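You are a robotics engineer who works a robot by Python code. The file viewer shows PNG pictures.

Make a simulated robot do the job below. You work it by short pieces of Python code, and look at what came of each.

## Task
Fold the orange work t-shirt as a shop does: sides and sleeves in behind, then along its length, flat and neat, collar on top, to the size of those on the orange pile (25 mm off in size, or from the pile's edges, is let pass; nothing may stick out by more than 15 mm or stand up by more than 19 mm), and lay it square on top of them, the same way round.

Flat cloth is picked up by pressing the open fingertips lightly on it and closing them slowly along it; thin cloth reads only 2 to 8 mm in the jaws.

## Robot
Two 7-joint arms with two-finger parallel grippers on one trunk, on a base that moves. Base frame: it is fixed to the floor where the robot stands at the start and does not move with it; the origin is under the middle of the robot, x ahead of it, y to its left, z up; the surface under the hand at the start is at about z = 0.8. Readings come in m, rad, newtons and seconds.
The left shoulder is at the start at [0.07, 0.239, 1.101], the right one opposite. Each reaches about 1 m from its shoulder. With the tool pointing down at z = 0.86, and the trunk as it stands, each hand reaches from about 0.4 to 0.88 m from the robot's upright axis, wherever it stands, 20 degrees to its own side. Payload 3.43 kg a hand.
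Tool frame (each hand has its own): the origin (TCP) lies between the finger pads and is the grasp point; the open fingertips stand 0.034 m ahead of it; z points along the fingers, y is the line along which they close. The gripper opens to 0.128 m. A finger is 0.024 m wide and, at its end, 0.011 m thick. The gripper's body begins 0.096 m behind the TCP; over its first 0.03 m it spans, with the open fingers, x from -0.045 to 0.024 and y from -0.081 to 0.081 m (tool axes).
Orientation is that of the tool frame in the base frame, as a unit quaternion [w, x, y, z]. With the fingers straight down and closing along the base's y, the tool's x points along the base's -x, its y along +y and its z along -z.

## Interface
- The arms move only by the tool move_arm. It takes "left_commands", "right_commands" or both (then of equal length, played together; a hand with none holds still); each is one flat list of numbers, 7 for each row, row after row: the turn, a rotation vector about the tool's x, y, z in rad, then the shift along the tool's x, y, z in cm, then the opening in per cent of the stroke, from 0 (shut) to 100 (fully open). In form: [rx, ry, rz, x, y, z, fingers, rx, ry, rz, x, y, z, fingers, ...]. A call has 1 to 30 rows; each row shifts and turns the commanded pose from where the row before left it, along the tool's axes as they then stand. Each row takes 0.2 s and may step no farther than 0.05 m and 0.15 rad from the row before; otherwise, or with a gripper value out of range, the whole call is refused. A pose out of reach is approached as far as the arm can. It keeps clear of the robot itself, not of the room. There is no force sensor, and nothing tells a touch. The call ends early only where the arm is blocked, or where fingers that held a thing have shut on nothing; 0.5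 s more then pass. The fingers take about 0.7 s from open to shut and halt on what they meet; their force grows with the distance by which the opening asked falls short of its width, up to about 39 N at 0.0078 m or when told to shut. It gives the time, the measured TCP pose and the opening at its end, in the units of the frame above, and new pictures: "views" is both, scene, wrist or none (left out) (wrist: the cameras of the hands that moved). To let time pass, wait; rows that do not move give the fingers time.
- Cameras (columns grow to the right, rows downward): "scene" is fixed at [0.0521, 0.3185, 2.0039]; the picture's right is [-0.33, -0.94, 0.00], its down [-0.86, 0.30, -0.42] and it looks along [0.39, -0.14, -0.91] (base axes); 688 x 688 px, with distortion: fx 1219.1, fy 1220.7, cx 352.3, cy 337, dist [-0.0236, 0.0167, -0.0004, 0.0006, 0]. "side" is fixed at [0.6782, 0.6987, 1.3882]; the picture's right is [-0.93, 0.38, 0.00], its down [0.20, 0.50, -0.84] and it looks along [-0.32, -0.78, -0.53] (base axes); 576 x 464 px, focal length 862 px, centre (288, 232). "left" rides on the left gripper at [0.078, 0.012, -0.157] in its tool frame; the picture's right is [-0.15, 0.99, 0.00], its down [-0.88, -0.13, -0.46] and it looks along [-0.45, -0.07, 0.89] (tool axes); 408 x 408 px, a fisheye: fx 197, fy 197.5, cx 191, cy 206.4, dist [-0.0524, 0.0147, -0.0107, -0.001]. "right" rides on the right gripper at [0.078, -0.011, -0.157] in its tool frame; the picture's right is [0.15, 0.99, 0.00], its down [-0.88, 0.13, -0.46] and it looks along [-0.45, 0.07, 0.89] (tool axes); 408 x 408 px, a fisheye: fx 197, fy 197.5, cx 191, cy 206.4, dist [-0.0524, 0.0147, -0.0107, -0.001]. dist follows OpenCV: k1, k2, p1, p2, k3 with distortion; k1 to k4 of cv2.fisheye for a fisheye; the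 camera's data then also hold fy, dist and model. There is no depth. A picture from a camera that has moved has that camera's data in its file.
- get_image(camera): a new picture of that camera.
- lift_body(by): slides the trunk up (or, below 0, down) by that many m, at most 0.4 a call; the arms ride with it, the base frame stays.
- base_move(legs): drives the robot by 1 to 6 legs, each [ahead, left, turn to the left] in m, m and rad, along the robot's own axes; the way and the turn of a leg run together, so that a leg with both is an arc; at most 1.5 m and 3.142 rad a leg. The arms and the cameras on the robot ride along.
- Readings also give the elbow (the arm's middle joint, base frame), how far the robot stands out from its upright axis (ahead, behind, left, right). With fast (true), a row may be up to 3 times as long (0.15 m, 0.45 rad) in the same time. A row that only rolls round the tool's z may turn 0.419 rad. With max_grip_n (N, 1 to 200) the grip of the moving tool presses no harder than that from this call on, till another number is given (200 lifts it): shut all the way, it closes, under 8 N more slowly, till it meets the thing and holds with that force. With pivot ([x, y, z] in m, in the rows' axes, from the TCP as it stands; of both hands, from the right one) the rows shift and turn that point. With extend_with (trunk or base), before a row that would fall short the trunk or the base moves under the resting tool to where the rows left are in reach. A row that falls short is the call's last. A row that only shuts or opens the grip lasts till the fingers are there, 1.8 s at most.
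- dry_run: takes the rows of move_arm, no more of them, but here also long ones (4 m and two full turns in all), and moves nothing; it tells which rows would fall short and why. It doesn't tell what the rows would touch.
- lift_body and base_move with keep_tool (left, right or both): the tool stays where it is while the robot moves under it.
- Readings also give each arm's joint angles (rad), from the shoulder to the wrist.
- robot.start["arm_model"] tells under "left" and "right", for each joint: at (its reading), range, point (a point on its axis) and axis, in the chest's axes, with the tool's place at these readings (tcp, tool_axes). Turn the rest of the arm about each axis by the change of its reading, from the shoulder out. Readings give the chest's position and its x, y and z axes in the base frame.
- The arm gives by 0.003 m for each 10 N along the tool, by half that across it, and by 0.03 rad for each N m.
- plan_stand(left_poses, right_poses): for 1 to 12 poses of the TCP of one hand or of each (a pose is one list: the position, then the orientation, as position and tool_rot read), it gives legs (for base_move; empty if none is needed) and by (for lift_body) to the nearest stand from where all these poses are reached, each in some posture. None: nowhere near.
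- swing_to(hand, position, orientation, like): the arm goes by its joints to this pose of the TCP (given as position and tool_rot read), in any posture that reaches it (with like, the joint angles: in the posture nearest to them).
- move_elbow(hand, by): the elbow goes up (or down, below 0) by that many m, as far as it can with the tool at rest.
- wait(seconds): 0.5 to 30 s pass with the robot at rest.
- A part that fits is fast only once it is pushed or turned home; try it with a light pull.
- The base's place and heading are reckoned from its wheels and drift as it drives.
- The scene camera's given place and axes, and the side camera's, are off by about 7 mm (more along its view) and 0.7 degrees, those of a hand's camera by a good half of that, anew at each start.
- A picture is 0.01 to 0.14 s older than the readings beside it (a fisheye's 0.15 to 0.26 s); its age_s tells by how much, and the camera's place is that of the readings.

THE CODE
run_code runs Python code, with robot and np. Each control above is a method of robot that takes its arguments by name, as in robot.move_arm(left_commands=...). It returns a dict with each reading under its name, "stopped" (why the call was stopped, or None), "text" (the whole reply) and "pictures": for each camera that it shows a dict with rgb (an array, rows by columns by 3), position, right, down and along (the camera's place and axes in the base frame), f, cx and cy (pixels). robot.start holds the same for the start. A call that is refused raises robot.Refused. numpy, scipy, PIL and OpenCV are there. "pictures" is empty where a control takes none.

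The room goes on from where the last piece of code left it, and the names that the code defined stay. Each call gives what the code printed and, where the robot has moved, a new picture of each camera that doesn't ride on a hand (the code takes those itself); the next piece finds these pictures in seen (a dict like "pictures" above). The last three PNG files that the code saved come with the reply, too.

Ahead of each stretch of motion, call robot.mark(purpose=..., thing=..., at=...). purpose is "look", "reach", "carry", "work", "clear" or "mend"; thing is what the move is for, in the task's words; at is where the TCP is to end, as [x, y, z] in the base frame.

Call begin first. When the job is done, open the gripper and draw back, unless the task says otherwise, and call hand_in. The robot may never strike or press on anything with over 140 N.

Request:
begin()

```text
The code runs in /workdir/runs/start0.
time_s: 0.0
left_position: [0.4673, 0.3912, 1.137]
left_tool_rot: [0.0, 0.0, 1.0, -0.001]
left_gripper_width: 0.128
left_joint angles: [2.616, 1.044, -2.162, 1.906, 2.128, -1.747, 0.759]
left_elbow: [0.206, 0.596, 1.298]
right_position: [0.5153, -0.0857, 1.1006]
right_tool_rot: [0.0, 0.0, 1.0, 0.0]
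right_gripper_width: 0.128
right_joint angles: [2.042, 0.48, -1.539, 1.829, -1.101, 1.696, -1.754]
right_elbow: [0.421, -0.408, 1.282]
trunk travel left (down, up): [-0.581, 0.359]
robot x, y, heading: [-0.0023, 0.0011, 0.0]
stands out: [0.56, 0.3, 0.68, 0.47]
chest position: [0.0039, 0.0012, 1.1008]
chest axes: [[1.0, 0.0, -0.0035], [0.0, 1.0, -0.0011], [0.0035, 0.0011, 1.0]]
at 0 s; pictures: scene, side
```

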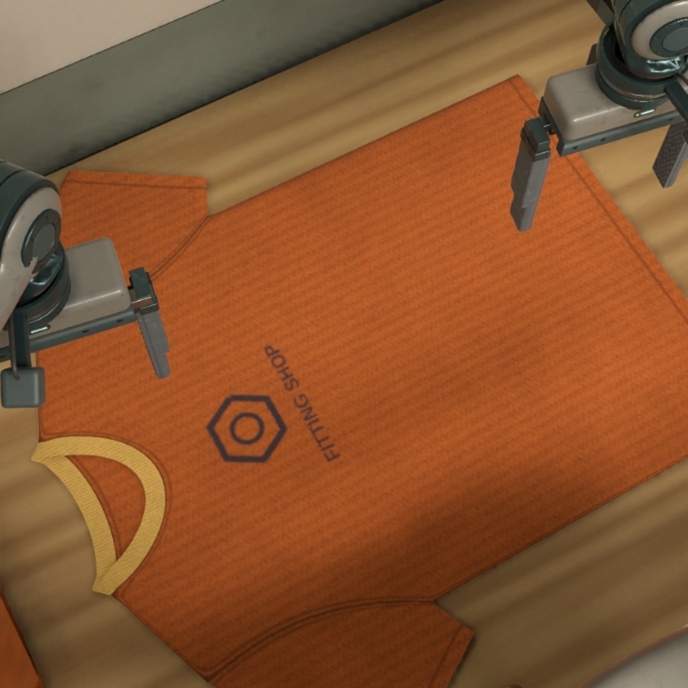

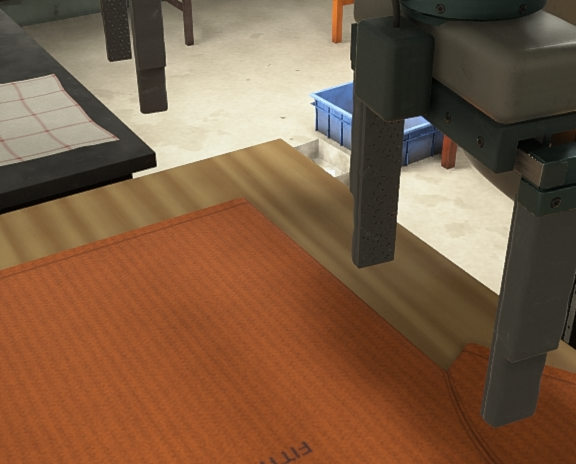

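```python
from PIL import Image
import cv2, json
print(robot.start.keys())
print({k:v for k,v in robot.start.items() if k not in('pictures','text')})
P={}
for c in ['left','right','scene','side']:
    r=robot.get_image(camera=c)
    P[c]=r['pictures'][c]
    print(c,{k:v for k,v in P[c].items() if k!='rgb'})
Image.fromarray(P['left']['rgb']).resize((1020,1020),Image.LANCZOS).save('l.png')
Image.fromarray(P['right']['rgb']).resize((1020,1020),Image.LANCZOS).save('r.png')
```

```text
dict_keys(['stopped', 'text', 'time_s', 'left_position', 'left_tool_rot', 'left_gripper_width', 'left_joint angles', 'left_elbow', 'right_position', 'right_tool_rot', 'right_gripper_width', 'right_joint angles', 'right_elbow', 'trunk travel left (down, up)', 'robot x, y, heading', 'stands out', 'chest position', 'chest axes', 'pictures', 'arm_model'])
{'stopped': None, 'time_s': 0.0, 'left_position': [0.4673, 0.3912, 1.137], 'left_tool_rot': [0.0, 0.0, 1.0, -0.001], 'left_gripper_width': 0.128, 'left_joint angles': [2.616, 1.044, -2.162, 1.906, 2.128, -1.747, 0.759], 'left_elbow': [0.206, 0.596, 1.298], 'right_position': [0.5153, -0.0857, 1.1006], 'right_tool_rot': [0.0, 0.0, 1.0, 0.0], 'right_gripper_width': 0.128, 'right_joint angles': [2.042, 0.48, -1.539, 1.829, -1.101, 1.696, -1.754], 'right_elbow': [0.421, -0.408, 1.282], 'trunk travel left (down, up)': [-0.581, 0.359], 'robot x, y, heading': [-0.0023, 0.0011, 0.0], 'stands out': [0.56, 0.3, 0.68, 0.47], 'chest position': [0.0039, 0.0012, 1.1008], 'chest axes': [[1.0, 0.0, -0.0035], [0.0, 1.0, -0.0011], [0.0035, 0.0011, 1.0]], 'arm_model': {'left': {'at': [2.61572, 1.04423, -2.16334, 1.90607, 2.12825, -1.74673, 0.75974], 'range': [[-1.15192, 2.96706], [-0.40143, 2.56563], [-2.56563, 2.56563], [0.03491, 2.51327], [-2.86234, 2.86234], [-2.00713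, 2.00713], [-3.00197, 3.00197]], 'point': [[0.0661, 0.1621, 0.0008], [0.0661, 0.2382, 0.0009], [0.0984, 0.3493, 0.057], [0.201, 0.5948, 0.199], [0.2945, 0.5439, 0.2355], [0.4576, 0.3886, 0.2767], [0.458, 0.3886, 0.2217]], 'axis': [[0.0, -1.0, -0.0011], [-0.8666, -0.0005, 0.4989], [-0.2508, -0.8641, -0.4365], [0.478, 0.2816, -0.832], [-0.7124, 0.6784, -0.1797], [-0.6889, -0.7249, -0.0053], [-0.0071, -0.0005, 1.0]], 'slides': [False, False, False, False, False, False, False], 'tcp': [0.4593, 0.3887, 0.0407], 'tool_axes': [[-1.0, 0.0003, -0.0071], [0.0003, 1.0, 0.0005], [0.0071, 0.0005, -1.0]]}, 'right': {'at': [2.04256, 0.47962, -1.54008, 1.8298, -1.10218, 1.69594, -1.75493], 'range': [[-1.15192, 2.96706], [-0.40143, 2.56563], [-2.56563, 2.56563], [0.03491, 2.51327], [-2.86234, 2.86234], [-2.00713, 2.00713], [-3.00197, 3.00197]], 'point': [[0.0661, -0.1645, 0.0004], [0.0661, -0.2406, 0.0003], [0.1675, -0.3, 0.0524], [0.417, -0.4096, 0.1819], [0.4647, -0.3117, 0.2104], [0.5061, -0.0885, 0.2396], [0.5064, -0.0884, 0.1846]], 'axis': [[0.0, -1.0, -0.0011], [0.4577, 0.001, -0.8891], [0.7888, -0.4619, 0.4055], [-0.47, -0.0282, 0.8822], [0.1808, 0.9752, 0.1275], [-0.9831, 0.1831, -0.0059], [0.0063, 0.0015, -1.0]], 'slides': [False, False, False, False, False, False, False], 'tcp': [0.5075, -0.0881, 0.0036], 'tool_axes': [[-1.0, 0.0, -0.0063], [0.0, 1.0, 0.0015], [0.0063, 0.0015, -1.0]]}}}
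left {'position': array([0.3893, 0.403 , 1.2938]), 'right': array([ 0.1457,  0.9893, -0.001 ]), 'down': array([ 0.8806, -0.1292,  0.4561]), 'along': array([ 0.4511, -0.0674, -0.89  ]), 'f': 197.0, 'cx': 191.0, 'cy': 206.4, 'fy': 197.5, 'dist': array([-0.0524,  0.0147, -0.0107, -0.001 ]), 'model': 'fisheye', 'age_s': 0.193}
right {'position': array([ 0.4375, -0.0968,  1.2566]), 'right': array([-1.473e-01,  9.891e-01,  1.000e-04]), 'down': array([0.8808, 0.1311, 0.4551]), 'along': array([ 0.45  ,  0.0671, -0.8905]), 'f': 197.0, 'cx': 191.0, 'cy': 206.4, 'fy': 197.5, 'dist': array([-0.0524,  0.0147, -0.0107, -0.001 ]), 'model': 'fisheye', 'age_s': 0.163}
scene {'position': array([0.0521, 0.3185, 2.0039]), 'right': array([-0.3278, -0.9448,  0.    ]), 'down': array([-0.8589,  0.298 , -0.4165]), 'along': array([ 0.3935, -0.1365, -0.9091]), 'f': 1219.1, 'cx': 352.3, 'cy': 337.0, 'fy': 1220.7, 'dist': array([-0.0236,  0.0167, -0.0004,  0.0006,  0.    ]), 'model': 'radial', 'age_s': 0.05}
side {'position': array([0.6782, 0.6987, 1.3882]), 'right': array([-0.9261,  0.3773,  0.    ]), 'down': array([ 0.2018,  0.4953, -0.845 ]), 'along': array([-0.3188, -0.7825, -0.5348]), 'f': 862.1, 'cx': 288.0, 'cy': 232.0, 'age_s': 0.021}
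at 0 s; pictures: l.png, r.png
```

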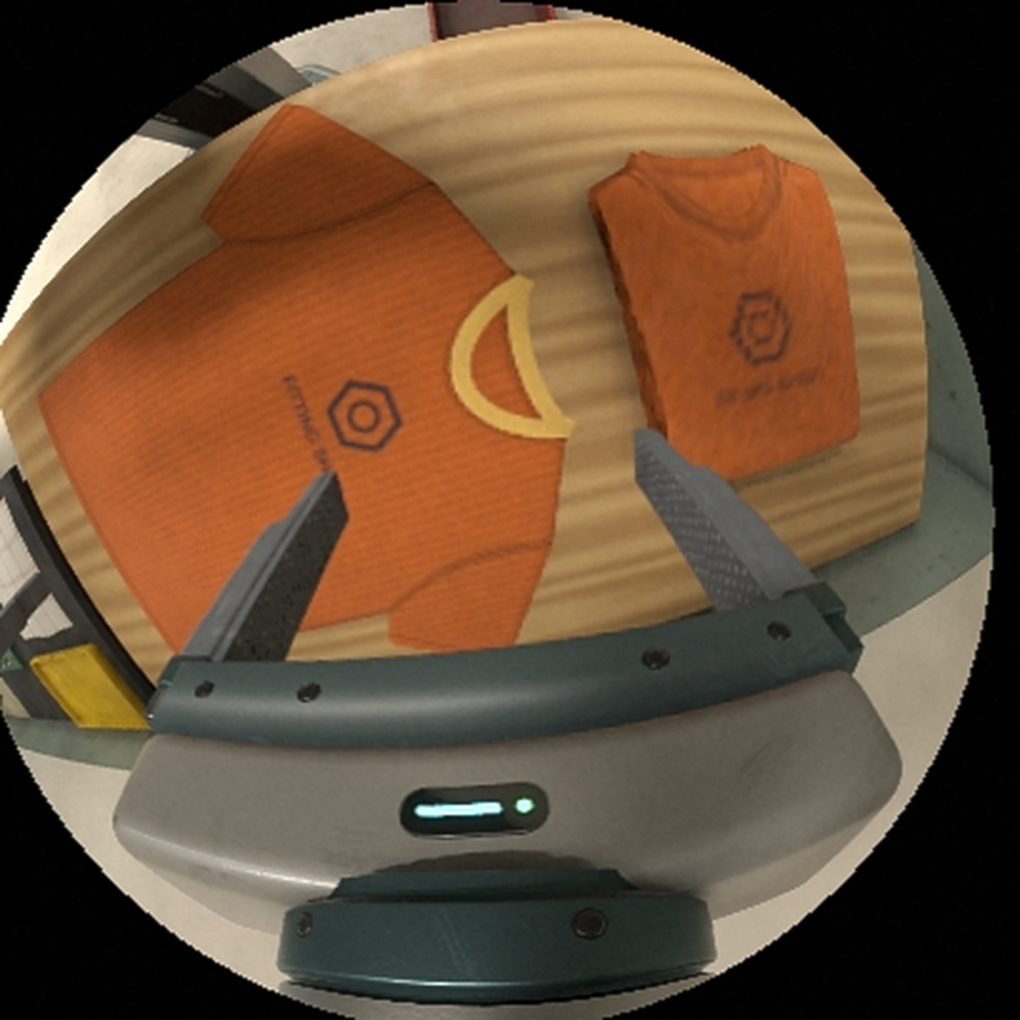

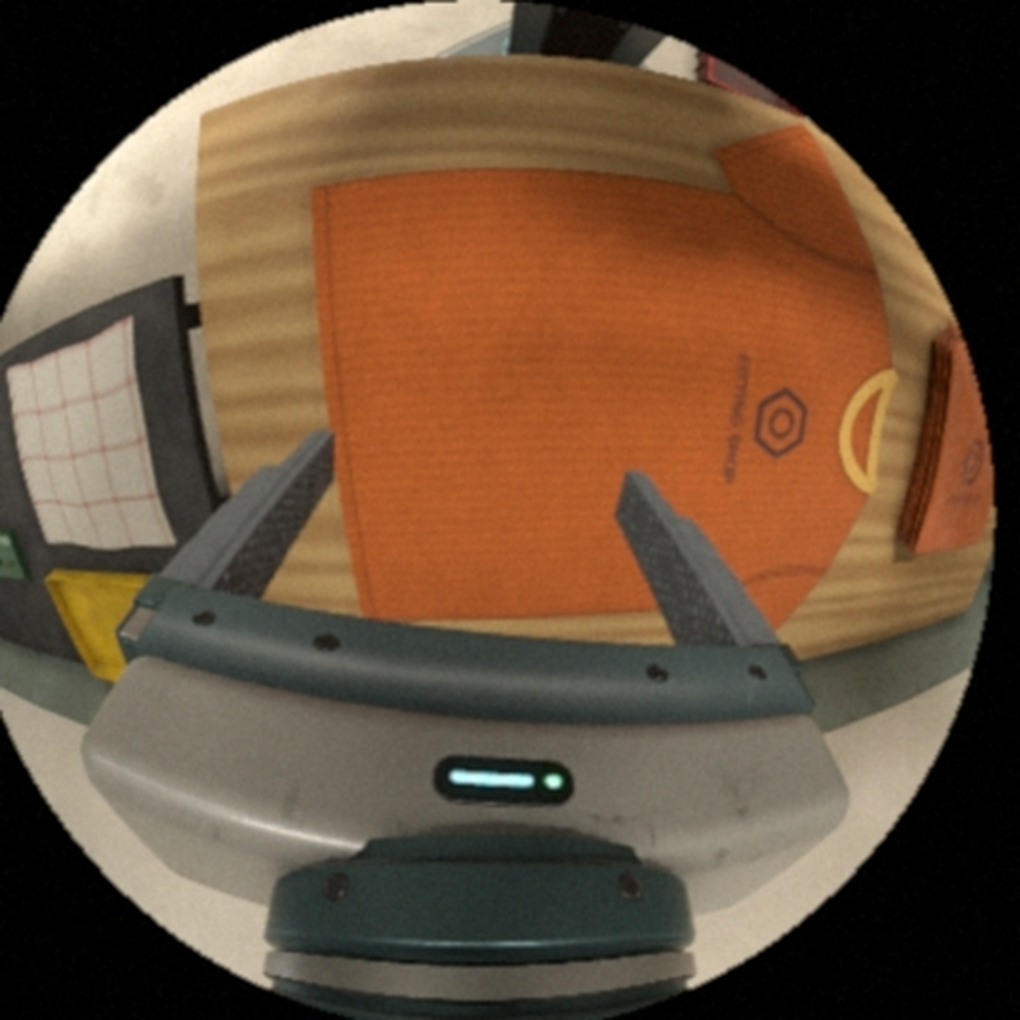

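```python
def proj(cam,X):
    X=np.asarray(X,float); d=X-cam['position']
    x=d@cam['right'];y=d@cam['down'];z=d@cam['along']
    fy=cam.get('fy',cam['f'])
    if cam.get('model')=='fisheye':
        r=np.hypot(x,y)+1e-12; th=np.arctan2(r,z);k=cam['dist']
        td=th*(1+k[0]*th**2+k[1]*th**4+k[2]*th**6+k[3]*th**8)
        u=cam['f']*td*x/r+cam['cx'];v=fy*td*y/r+cam['cy']
        u=np.where(th<1.3,u,-1e4)
    else:
        a=x/z;b=y/z
        if 'dist' in cam:
            k1,k2,p1,p2,k3=cam['dist'];r2=a*a+b*b;s=1+k1*r2+k2*r2**2+k3*r2**3
            a,b=a*s+2*p1*a*b+p2*(r2+2*a*a),b*s+p1*(r2+2*b*b)+2*p2*a*b
        u=cam['f']*a+cam['cx'];v=fy*b+cam['cy']
        u=np.where(z>0,u,-1e4)
    return np.stack([u,v],-1)
def ray(cam,u,v):
    K=np.array([[cam['f'],0,cam['cx']],[0,cam.get('fy',cam['f']),cam['cy']],[0,0,1.]])
    p=np.array([[[u,v]]],float)
    if cam.get('model')=='fisheye': a,b=cv2.fisheye.undistortPoints(p,K,np.array(cam['dist']))[0,0]
    else: a,b=cv2.undistortPoints(p,K,np.array(cam.get('dist',np.zeros(5))))[0,0]
    d=a*cam['right']+b*cam['down']+cam['along'];return d/np.linalg.norm(d)
def hit(cam,u,v,z=0.8):
    d=ray(cam,u,v);return cam['position']+d*(z-cam['position'][2])/d[2]
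def tri(obs):
    A=np.zeros((3,3));b=np.zeros(3)
    for cam,u,v in obs:
        d=ray(cam,u,v);M=np.eye(3)-np.outer(d,d);A+=M;b+=M@cam['position']
    X=np.linalg.solve(A,b)
    return X,[np.round(proj(c,X)-[u,v],1) for c,u,v in obs]
def ortho(cam,z=0.8,xr=(0.1,1.05),yr=(-0.35,0.95),s=1000,grid=True,name=None,gs=0.05):
    xs=xr[1]-np.arange(int((xr[1]-xr[0])*s))/s; ys=yr[1]-np.arange(int((yr[1]-yr[0])*s))/s
    X,Y=np.meshgrid(xs,ys,indexing='ij');uv=proj(cam,np.stack([X,Y,np.full_like(X,z)],-1)).astype(np.float32)
    im=cv2.remap(cam['rgb'],uv[...,0],uv[...,1],cv2.INTER_CUBIC)
    if grid:
        o=im.copy()
        for x in np.arange(np.ceil(xr[0]/gs)*gs,xr[1],gs):
            r=int(round((xr[1]-x)*s));cv2.line(o,(0,r),(im.shape[1],r),(255,255,255),1)
        for y in np.arange(np.ceil(yr[0]/gs)*gs,yr[1],gs):
            c=int(round((yr[1]-y)*s));cv2.line(o,(c,0),(c,im.shape[0]),(255,255,255),1)
        im=cv2.addWeighted(im,0.75,o,0.25,0)
        for x in np.arange(np.ceil(xr[0]/gs)*gs,xr[1],gs):
            r=int(round((xr[1]-x)*s));cv2.putText(im,'%.2f'%x,(2,r+4),0,0.4,(0,255,255),1)
        for y in np.arange(np.ceil(yr[0]/gs)*gs,yr[1],gs):
            c=int(round((yr[1]-y)*s));cv2.putText(im,'%.2f'%y,(c-14,12),0,0.4,(0,255,255),1)
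    if name: Image.fromarray(im).save(name)
    return im
P0=dict(P)
for c in ['left','right','scene']: ortho(P[c],name='o_%s.png'%c)
```

```text
at 0 s; pictures: o_left.png, o_right.png, o_scene.png
```

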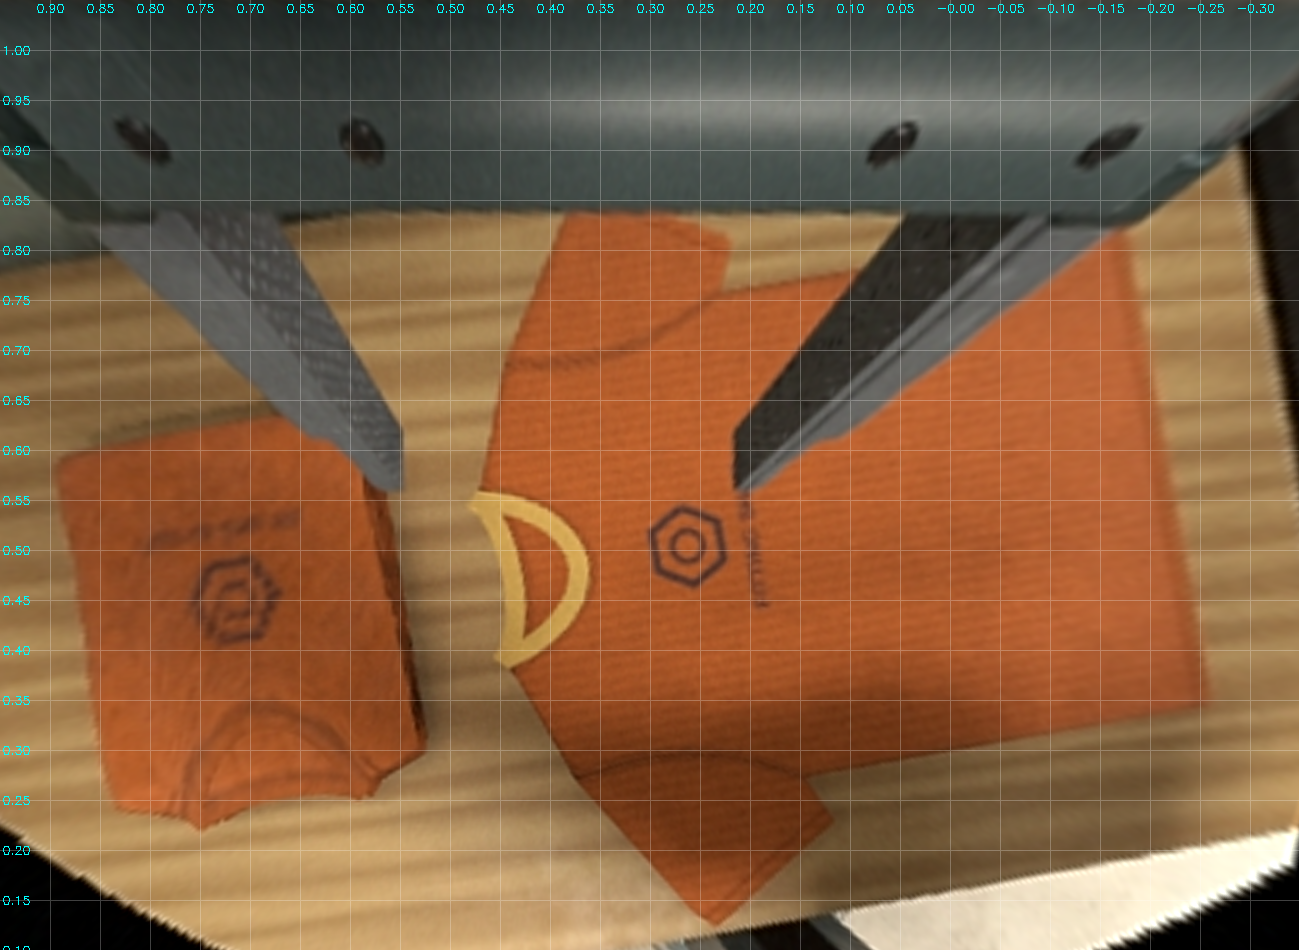

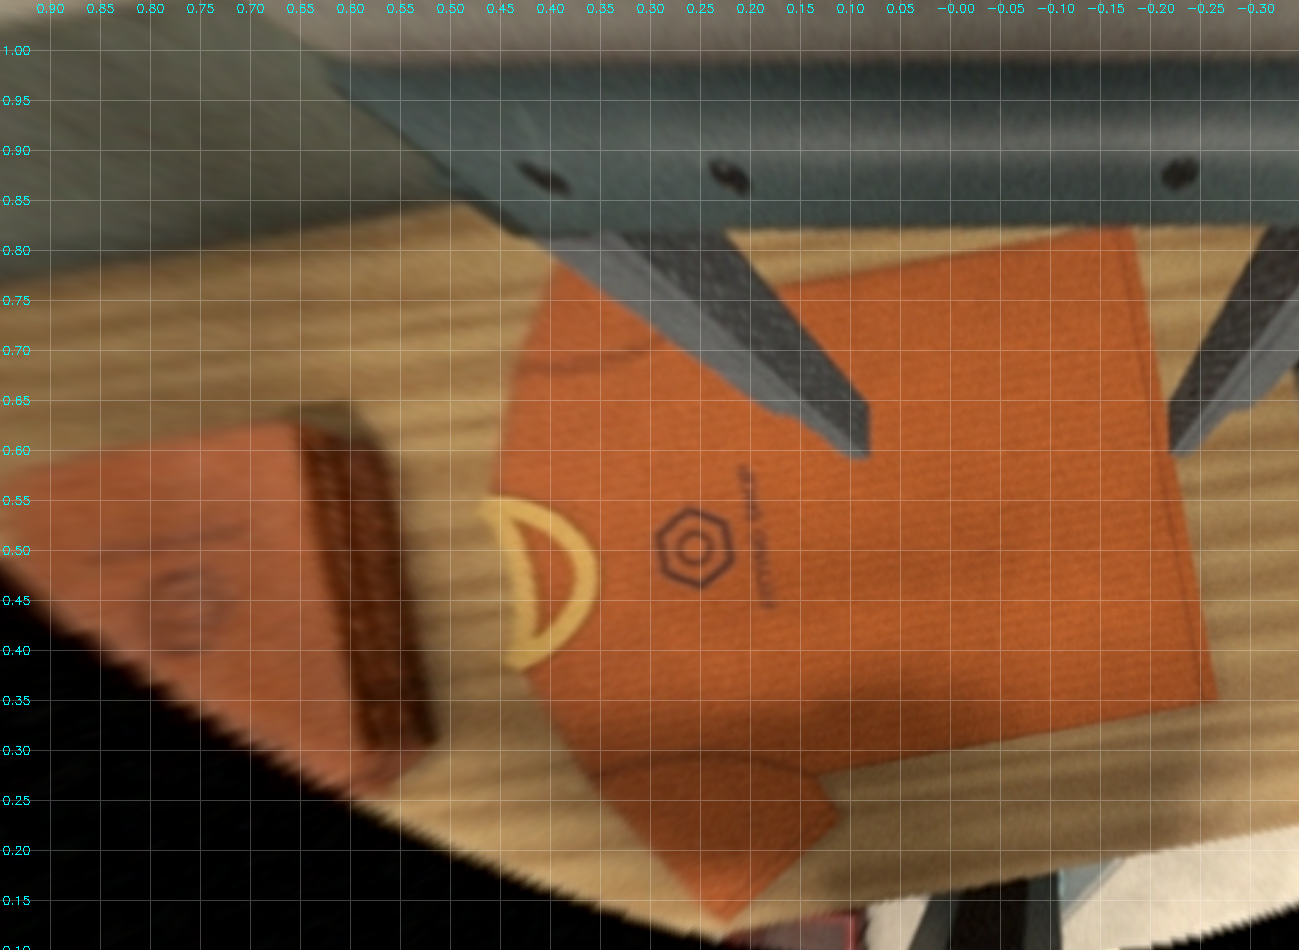

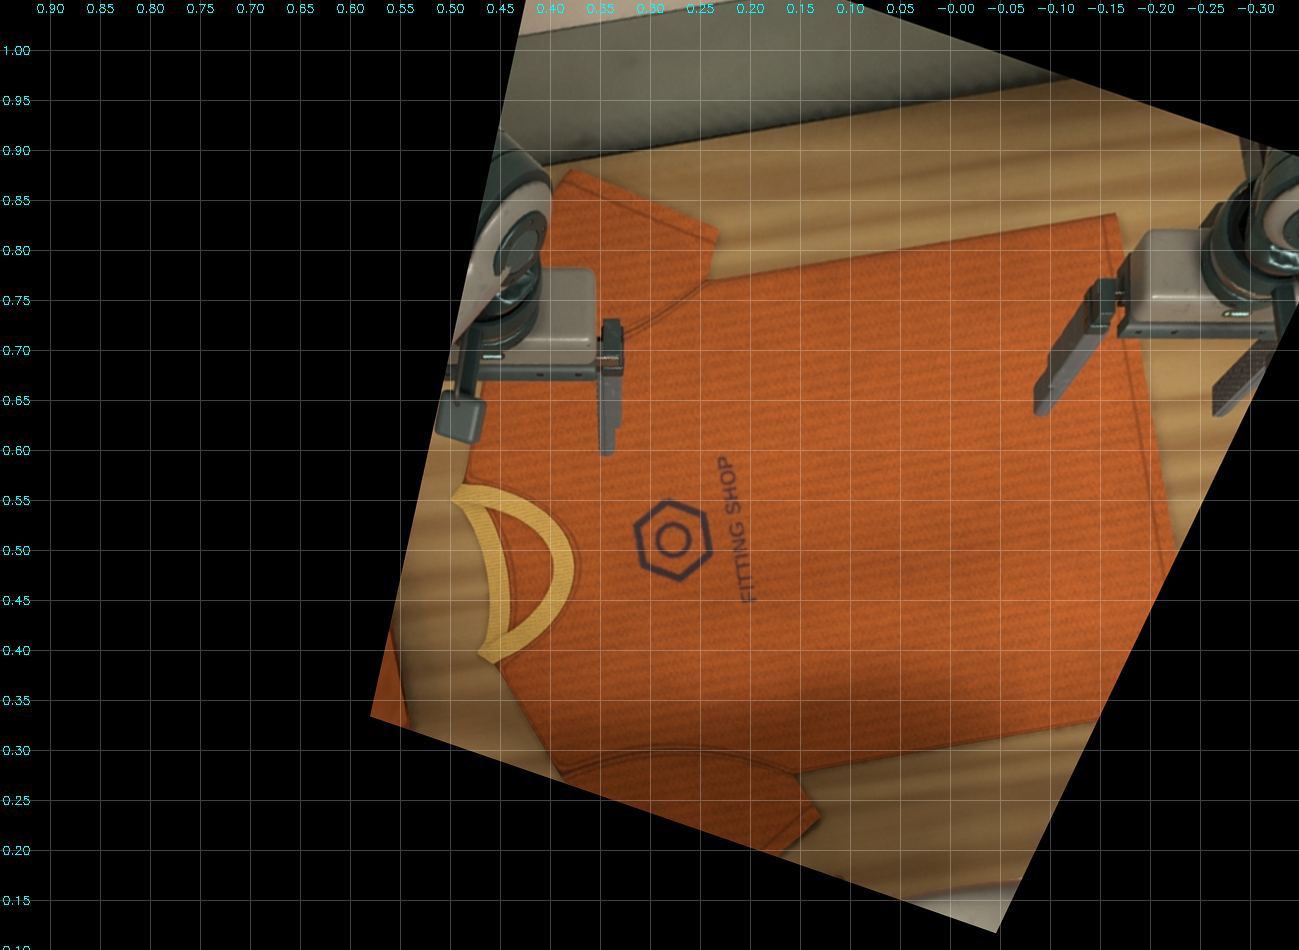

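```python
def crop(cam,box,k,name=None,step=10):
    x0,y0,x1,y1=box
    im=np.array(Image.fromarray(cam['rgb']).crop(box).resize(((x1-x0)*k,(y1-y0)*k),Image.BICUBIC))
    for x in range((x0//step+1)*step,x1,step):
        c=int((x-x0+0.5)*k);cv2.line(im,(c,0),(c,6),(0,255,255),1);cv2.putText(im,str(x),(c-12,18),0,0.35,(0,255,255),1)
    for y in range((y0//step+1)*step,y1,step):
        c=int((y-y0+0.5)*k);cv2.line(im,(0,c),(6,c),(0,255,255),1);cv2.putText(im,str(y),(8,c+4),0,0.35,(0,255,255),1)
    if name: Image.fromarray(im).save(name)
    return im
def avg(c,n=6):
    L=[robot.get_image(camera=c)['pictures'][c] for i in range(n)]
    d=dict(L[0]);d['rgb']=np.mean([l['rgb'] for l in L],0).round().astype(np.uint8);return d
for c in P0: P0[c]=avg(c)
crop(P0['scene'],(0,400,220,688),4,'a.png')
crop(P0['left'],(215,40,385,220),6,'b.png')
crop(P0['right'],(320,110,408,250),8,'c.png')
```

```text
at 0 s; pictures: a.png, b.png, c.png
```

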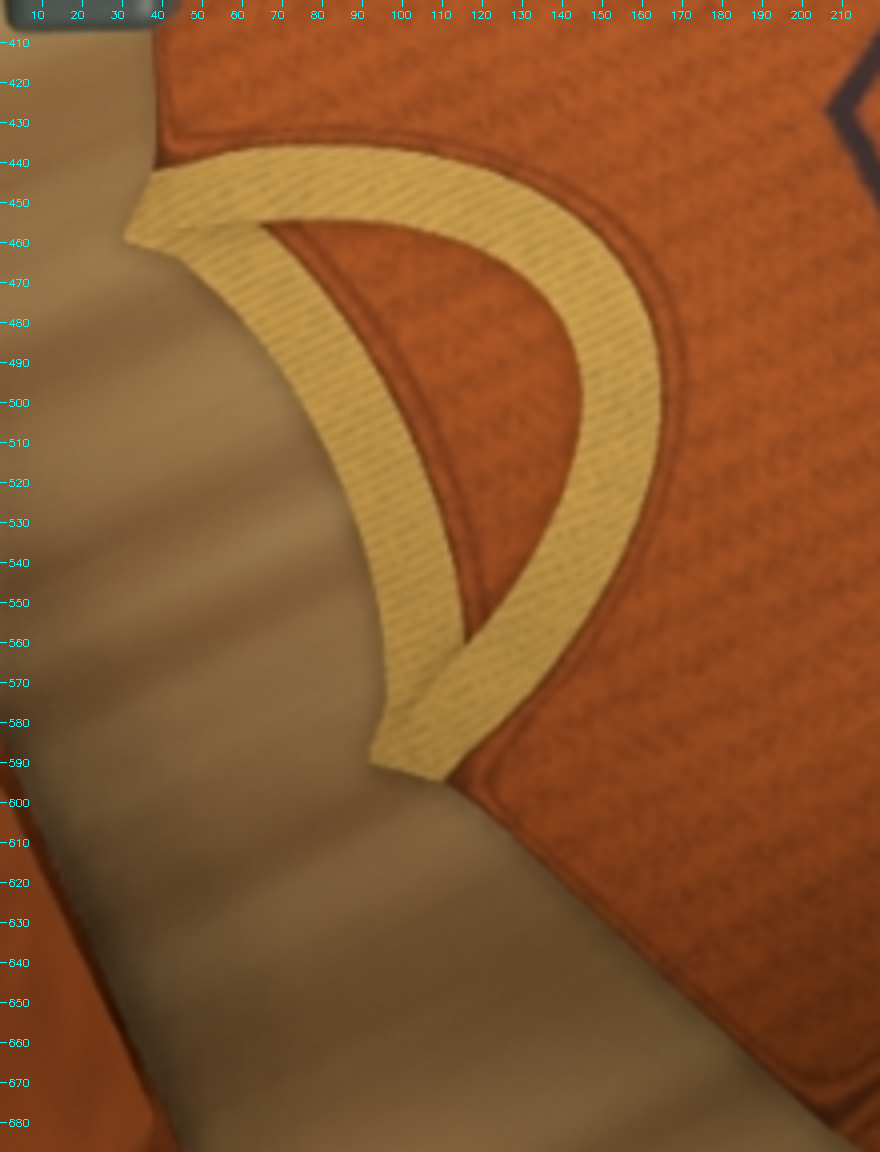

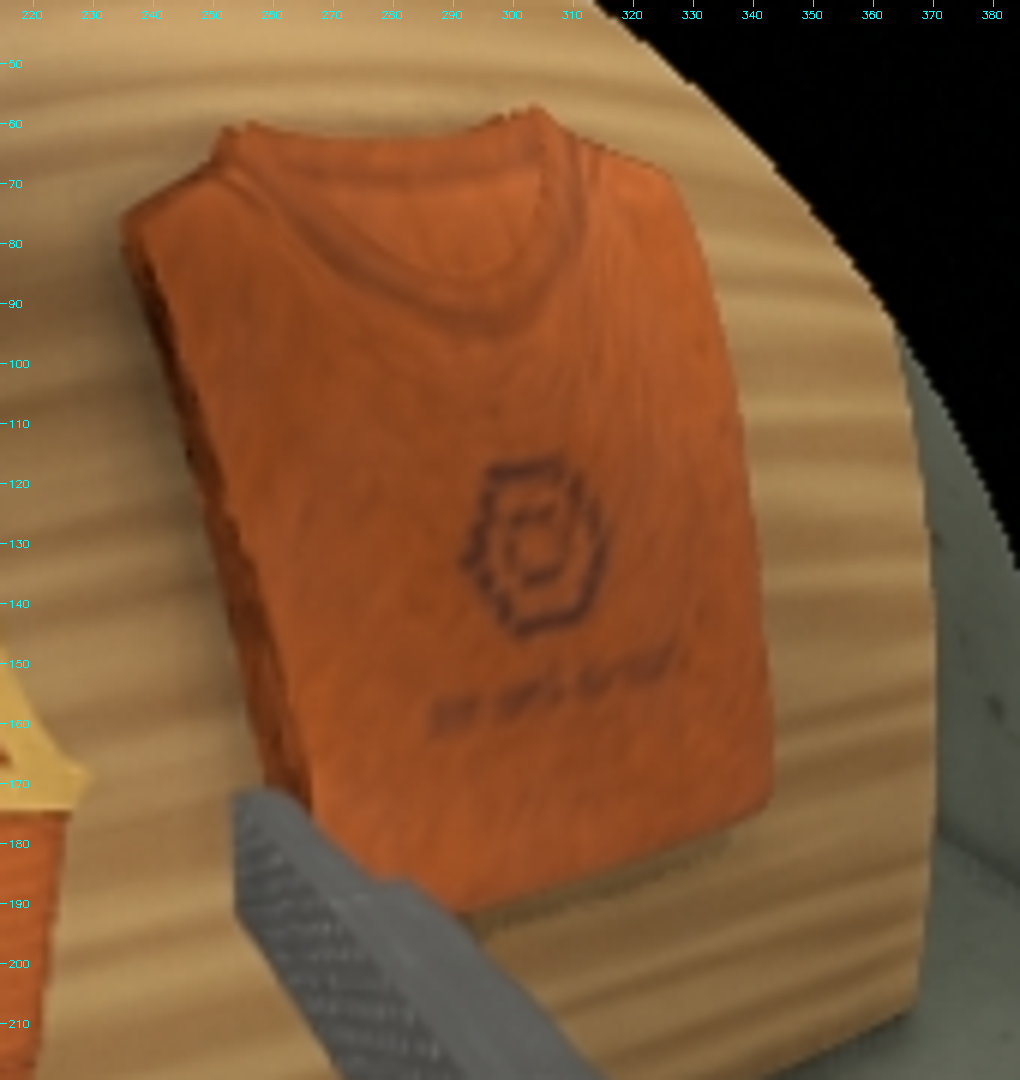

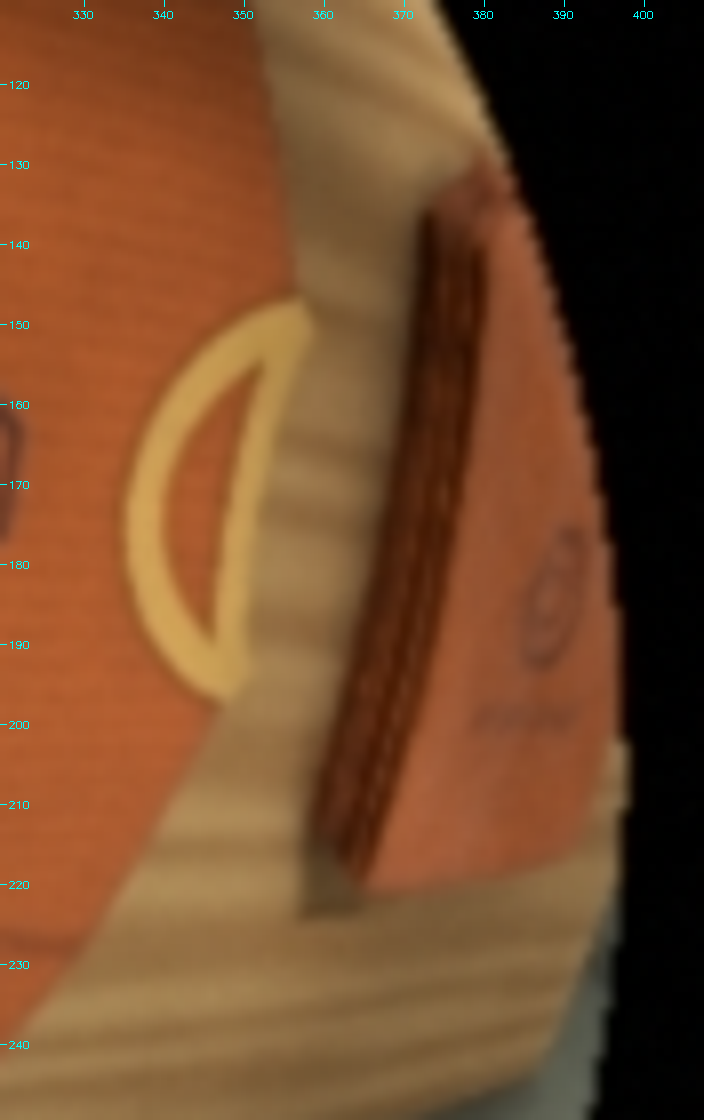

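```python
from scipy.optimize import least_squares
from scipy.spatial.transform import Rotation as Rot
def patch(cam,c,z,h,s=1000):
    return ortho(cam,z,(c[0]-h,c[0]+h+1e-9),(c[1]-h,c[1]+h+1e-9),s,grid=False)
def feat(im):
    f=im.astype(np.float32)+5
    a=np.log(f[...,1]/f[...,0]); b=np.log(f.sum(-1))
    return cv2.GaussianBlur(np.dstack([a*2,b*0.5]),(0,0),2)
feats={'logo':((0.502,0.262),['scene','left','right']),
'colF':((0.548,0.465),['scene','left','right']),
'colN':((0.392,0.443),['scene','left','right']),
'colB':((0.478,0.372),['scene','left','right']),
'pitN':((0.275,0.145),['scene','left','right','side']),
'slvN':((0.23,0.12),['scene','left','right','side']),
'pitF':((0.76,0.228),['scene','left']),
'slvF':((0.812,0.22),['scene','left']),
'hemN':((0.345,-0.258),['right','left','side']),
'tipN':((0.13,0.235),['right','left']),
}
obs={}
for k,(c,cams) in feats.items():
    ref=cams[0]; c=np.array(c)
    if ref=='scene': c=c+[0.006,0.014]
    h=0.045 if k=='logo' else 0.022
    T=feat(patch(P0[ref],c,0.8,h))
    obs[k]={ref:proj(P0[ref],[*c,0.8])}
    for o in cams[1:]:
        S=feat(patch(P0[o],c,0.8,h+0.035))
        R=cv2.matchTemplate(S,T,cv2.TM_CCOEFF_NORMED);_,m,_,loc=cv2.minMaxLoc(R)
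        d=np.array([-(loc[1]-35),-(loc[0]-35)])/1000
        print(k,o,round(m,2),d)
        if m>0.8: obs[k][o]=proj(P0[o],[*(c+d),0.8])
ortho(P0['side'],name='a.png')
```

```text
logo left 0.78 [-0.006 -0.014]
logo right 0.57 [-0.008 -0.021]
colF left 0.99 [-0.007 -0.017]
colF right 0.96 [-0.012 -0.028]
colN left 1.0 [-0.005 -0.016]
colN right 0.98 [-0.007 -0.028]
colB left 0.99 [-0.006 -0.015]
colB right 0.96 [-0.009 -0.022]
pitN left 0.99 [-0.003 -0.012]
pitN right 0.98 [-0.001 -0.022]
pitN side 0.99 [ 0.003 -0.014]
slvN left 0.98 [-0.004 -0.013]
slvN right 0.99 [-0.001 -0.021]
slvN side 0.91 [ 0.002 -0.018]
pitF left 0.99 [-0.011 -0.013]
slvF left 0.98 [-0.011 -0.013]
hemN left 0.99 [-0.004  0.007]
hemN side 1.0 [ 0.002 -0.002]
tipN left 0.75 [-0.003  0.011]
at 0 s; pictures: a.png
```

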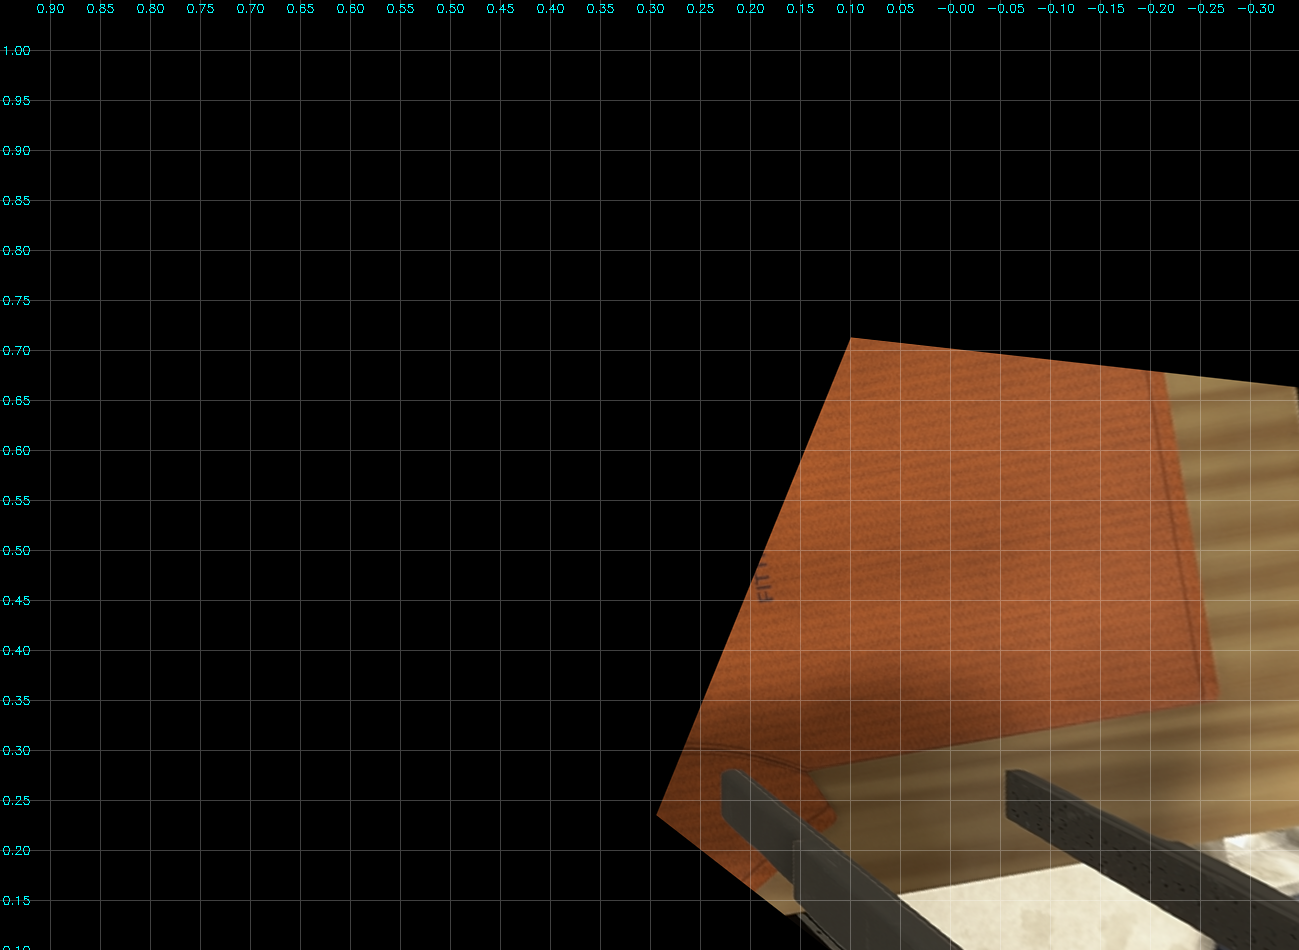

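```python
def Rq(q): return Rot.from_quat([q[1],q[2],q[3],q[0]]).as_matrix()
def qR(R): q=Rot.from_matrix(R).as_quat(); return [q[3],q[0],q[1],q[2]]
def tips(st,h):
    p=np.array(st[h+'_position']);R=Rq(st[h+'_tool_rot']);w=st[h+'_gripper_width']/2
    return {(sx,sy,o):p+R@[sx*0.012,sy*(w+o*0.011),0.034] for sx in(-1,1) for sy in(-1,1) for o in(0,1)}
def cropm(cam,c,pts,h=22,k=10):
    box=(int(c[0])-h,int(c[1])-h,int(c[0])+h,int(c[1])+h)
    im=crop(cam,box,k,step=5)
    for X in pts:
        u,v=proj(cam,X);cv2.circle(im,(int((u-box[0]+.5)*k),int((v-box[1]+.5)*k)),3,(0,255,0),-1)
    return im
S=robot.start
def tipview(cam,h,sy,st=S):
    pts=[X for kk,X in tips(st,h).items() if kk[1]==sy]
    return cropm(cam,proj(cam,np.mean(pts,0)),pts)
Image.fromarray(np.vstack([np.hstack([tipview(P0[h],h,sy) for sy in(-1,1)]) for h in('left','right')])).save('a.png')
Image.fromarray(np.vstack([np.hstack([tipview(P0['scene'],'left',-1),tipview(P0['scene'],'right',1),tipview(P0['scene'],'right',-1)]),np.hstack([tipview(P0['side'],'left',-1),tipview(P0['side'],'right',1),tipview(P0['side'],'right',-1)])])).save('b.png')
```

```text
at 0 s; pictures: a.png, b.png
```

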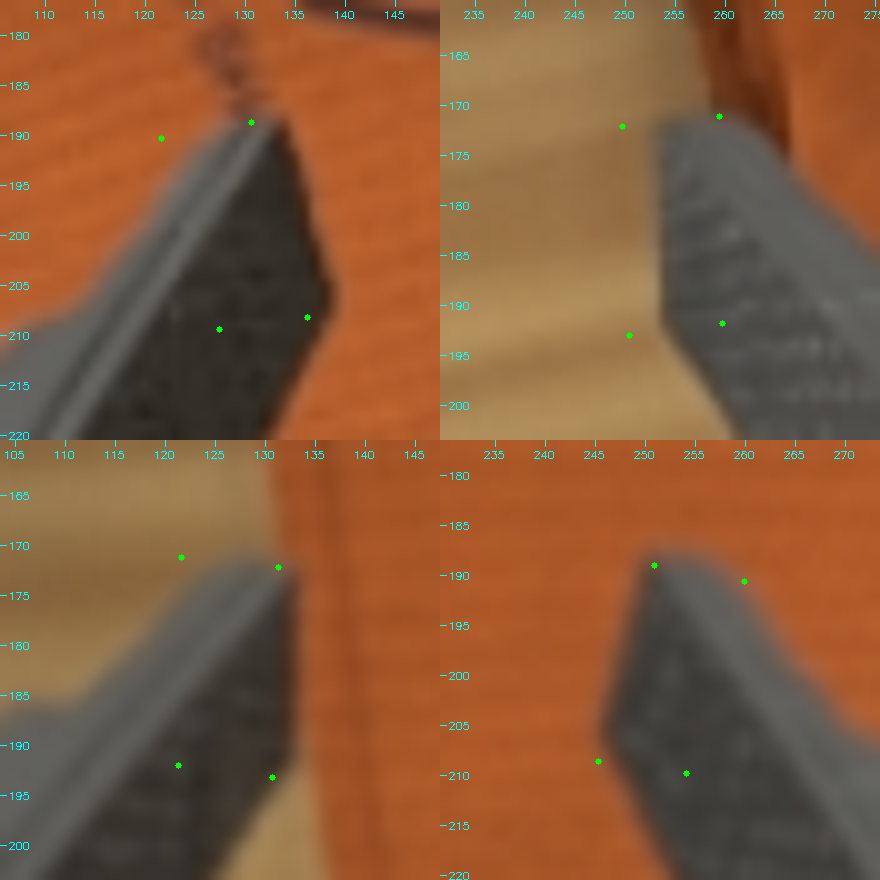

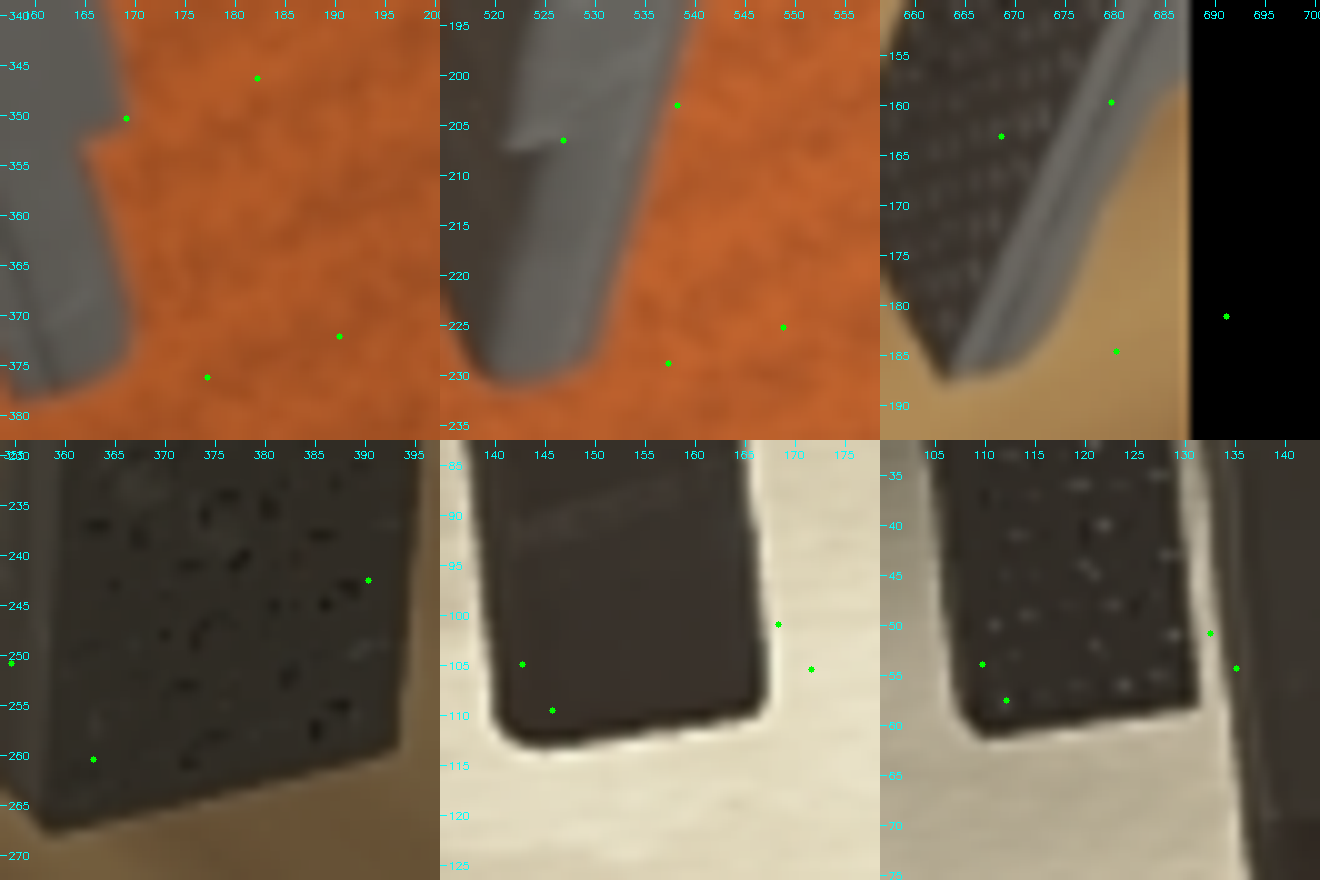

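```python
TL=tips(S,'left');TR=tips(S,'right')
known=[('left',TL[(1,-1,0)],(134,188)),('left',TL[(-1,-1,0)],(139.3,207.3)),('left',TL[(1,1,0)],(253,171.3)),('left',TL[(-1,1,0)],(253.5,192)),
('right',TR[(1,-1,0)],(133.5,171.8)),('right',TR[(-1,-1,0)],(133,192.5)),('right',TR[(1,1,0)],(249.7,187.2)),('right',TR[(-1,1,0)],(245.2,206.8)),
('scene',TL[(1,-1,0)],(157.5,378.7)),('scene',TR[(1,1,0)],(530.5,228.5)),('scene',TR[(1,-1,0)],(662.8,187.7)),
('side',TL[(-1,-1,0)],(358.5,267.7)),('side',TL[(1,-1,0)],(393.5,259.5)),('side',TR[(1,1,1)],(167.3,110)),('side',TR[(-1,-1,0)],(109.5,61.7)),('side',TR[(1,-1,0)],(131.5,58.3))]
cams=['scene','side','left','right']
def corr(cam,p):
    d=dict(cam);B=np.stack([cam['right'],cam['down'],cam['along']],1)
    U,_,Vt=np.linalg.svd(B);B=U@Vt
    d['position']=np.array(cam['position'])+B@p[:3];B2=B@Rot.from_rotvec(p[3:]).as_matrix()
    d['right'],d['down'],d['along']=B2.T;return d
keys=[k for k in obs if len(obs[k])>1]
def res(p):
    C={c:corr(P0[c],p[6*i:6*i+6]) for i,c in enumerate(cams)};z=p[24];r=[]
    for i,c in enumerate(cams):
        k=1 if i<2 else 0.55
        r+=list(p[6*i:6*i+3]/(np.array([0.005,0.005,0.008])*k))+list(p[6*i+3:6*i+6]/(0.008*k))
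    for c,X,uv in known: r+=list((proj(C[c],X)-uv)/(0.8 if c in('left','right') else 1.5))
    for j,k in enumerate(keys):
        for c,uv in obs[k].items(): r+=list((proj(C[c],[*p[25+2*j:27+2*j],z])-uv)/(0.4 if c in('left','right') else 1.0))
    return np.array(r)
p0=np.r_[np.zeros(24),0.8,np.concatenate([feats[k][0] for k in keys])]
sol=least_squares(res,p0,x_scale=0.01);p=sol.x
cov=np.linalg.inv(sol.jac.T@sol.jac)
print('z',p[24],np.sqrt(cov[24,24]),'cost',sol.cost,len(sol.fun))
CAL={c:p[6*i:6*i+6] for i,c in enumerate(cams)}
for c in cams: print(c,np.round(CAL[c],4))
for j,k in enumerate(keys): print(k,np.round(p[25+2*j:27+2*j],4))
C0={c:corr(P0[c],CAL[c]) for c in cams}
ZT=p[24]
a=hit(C0['scene'],517.5,74.5,ZT);b=hit(C0['scene'],209,214.5,ZT);print(a,b,np.degrees(np.arctan2(a[0]-b[0],b[1]-a[1])))
a=hit(C0['scene'],440,0,ZT);b=hit(C0['scene'],45,174,ZT);print(a,b,np.degrees(np.arctan2(a[0]-b[0],b[1]-a[1])))
```

```text
z 0.8002419217030543 0.002003174765919954 cost 14.235472437414689 104
scene [ 0.0032 -0.0034  0.006  -0.0015  0.0121 -0.0045]
side [ 0.0017 -0.006  -0.0013 -0.0029  0.002   0.0014]
left [-0.003   0.0006 -0.0012 -0.0026 -0.0023 -0.002 ]
right [-0.0003  0.0016 -0.0058 -0.001  -0.0032  0.0057]
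colF [0.5475 0.458 ]
colN [0.3934 0.4366]
colB [0.4787 0.3666]
pitN [0.2781 0.1411]
slvN [0.2329 0.1155]
pitF [0.7585 0.2232]
slvF [0.8104 0.2152]
hemN [ 0.342  -0.2603]
[ 0.83153266 -0.18298162  0.80024192] [0.76453594 0.2226556  0.80024192] 9.3785390319894
[ 0.96674091 -0.1347641   0.80024192] [0.87680703 0.38601257 0.80024192] 9.797877354408481
at 0 s; pictures: none, as the robot has not moved
```

```python
TH=np.radians(9.5);RT=Rot.from_euler('z',TH).as_matrix()
def W(a,b=None,z=None):
    v=np.array(a,float) if b is None else np.array([a,b,z],float); return v@RT.T
def Tf(X): return np.asarray(X,float)@RT
def omap(cam,z=0.8,ar=(0.05,1.0),br=(-0.5,0.95),s=900,grid=True,name=None,gs=0.05):
    c=dict(cam)
    for k in('position','right','down','along'): c[k]=Tf(cam[k])
    return ortho(c,z,ar,br,s,grid,name,gs)
for c in ['left','right','scene']: omap(C0[c],name='o_%s.png'%c)
for j,k in enumerate(keys): print(k,np.round(Tf([*p[25+2*j:27+2*j],0.8]),4))
X,e=tri([(C0['left'],304,131),(C0['right'],388.3,184.5)]);print('pile logo',Tf(X),e)
```

```text
colF [0.6156 0.3613 0.8   ]
colN [0.46   0.3656 0.8   ]
colB [0.5326 0.2826 0.8   ]
pitN [0.2976 0.0933 0.8   ]
slvN [0.2488 0.0755 0.8   ]
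pitF [0.7849 0.095  0.8   ]
slvF [0.8348 0.0785 0.8   ]
hemN [ 0.2944 -0.3132  0.8   ]
pile logo [0.55078937 0.5964721  0.84785058] [array([-0.1, -0.3]), array([-0. ,  0.2])]
at 0 s; pictures: o_left.png, o_right.png, o_scene.png
```

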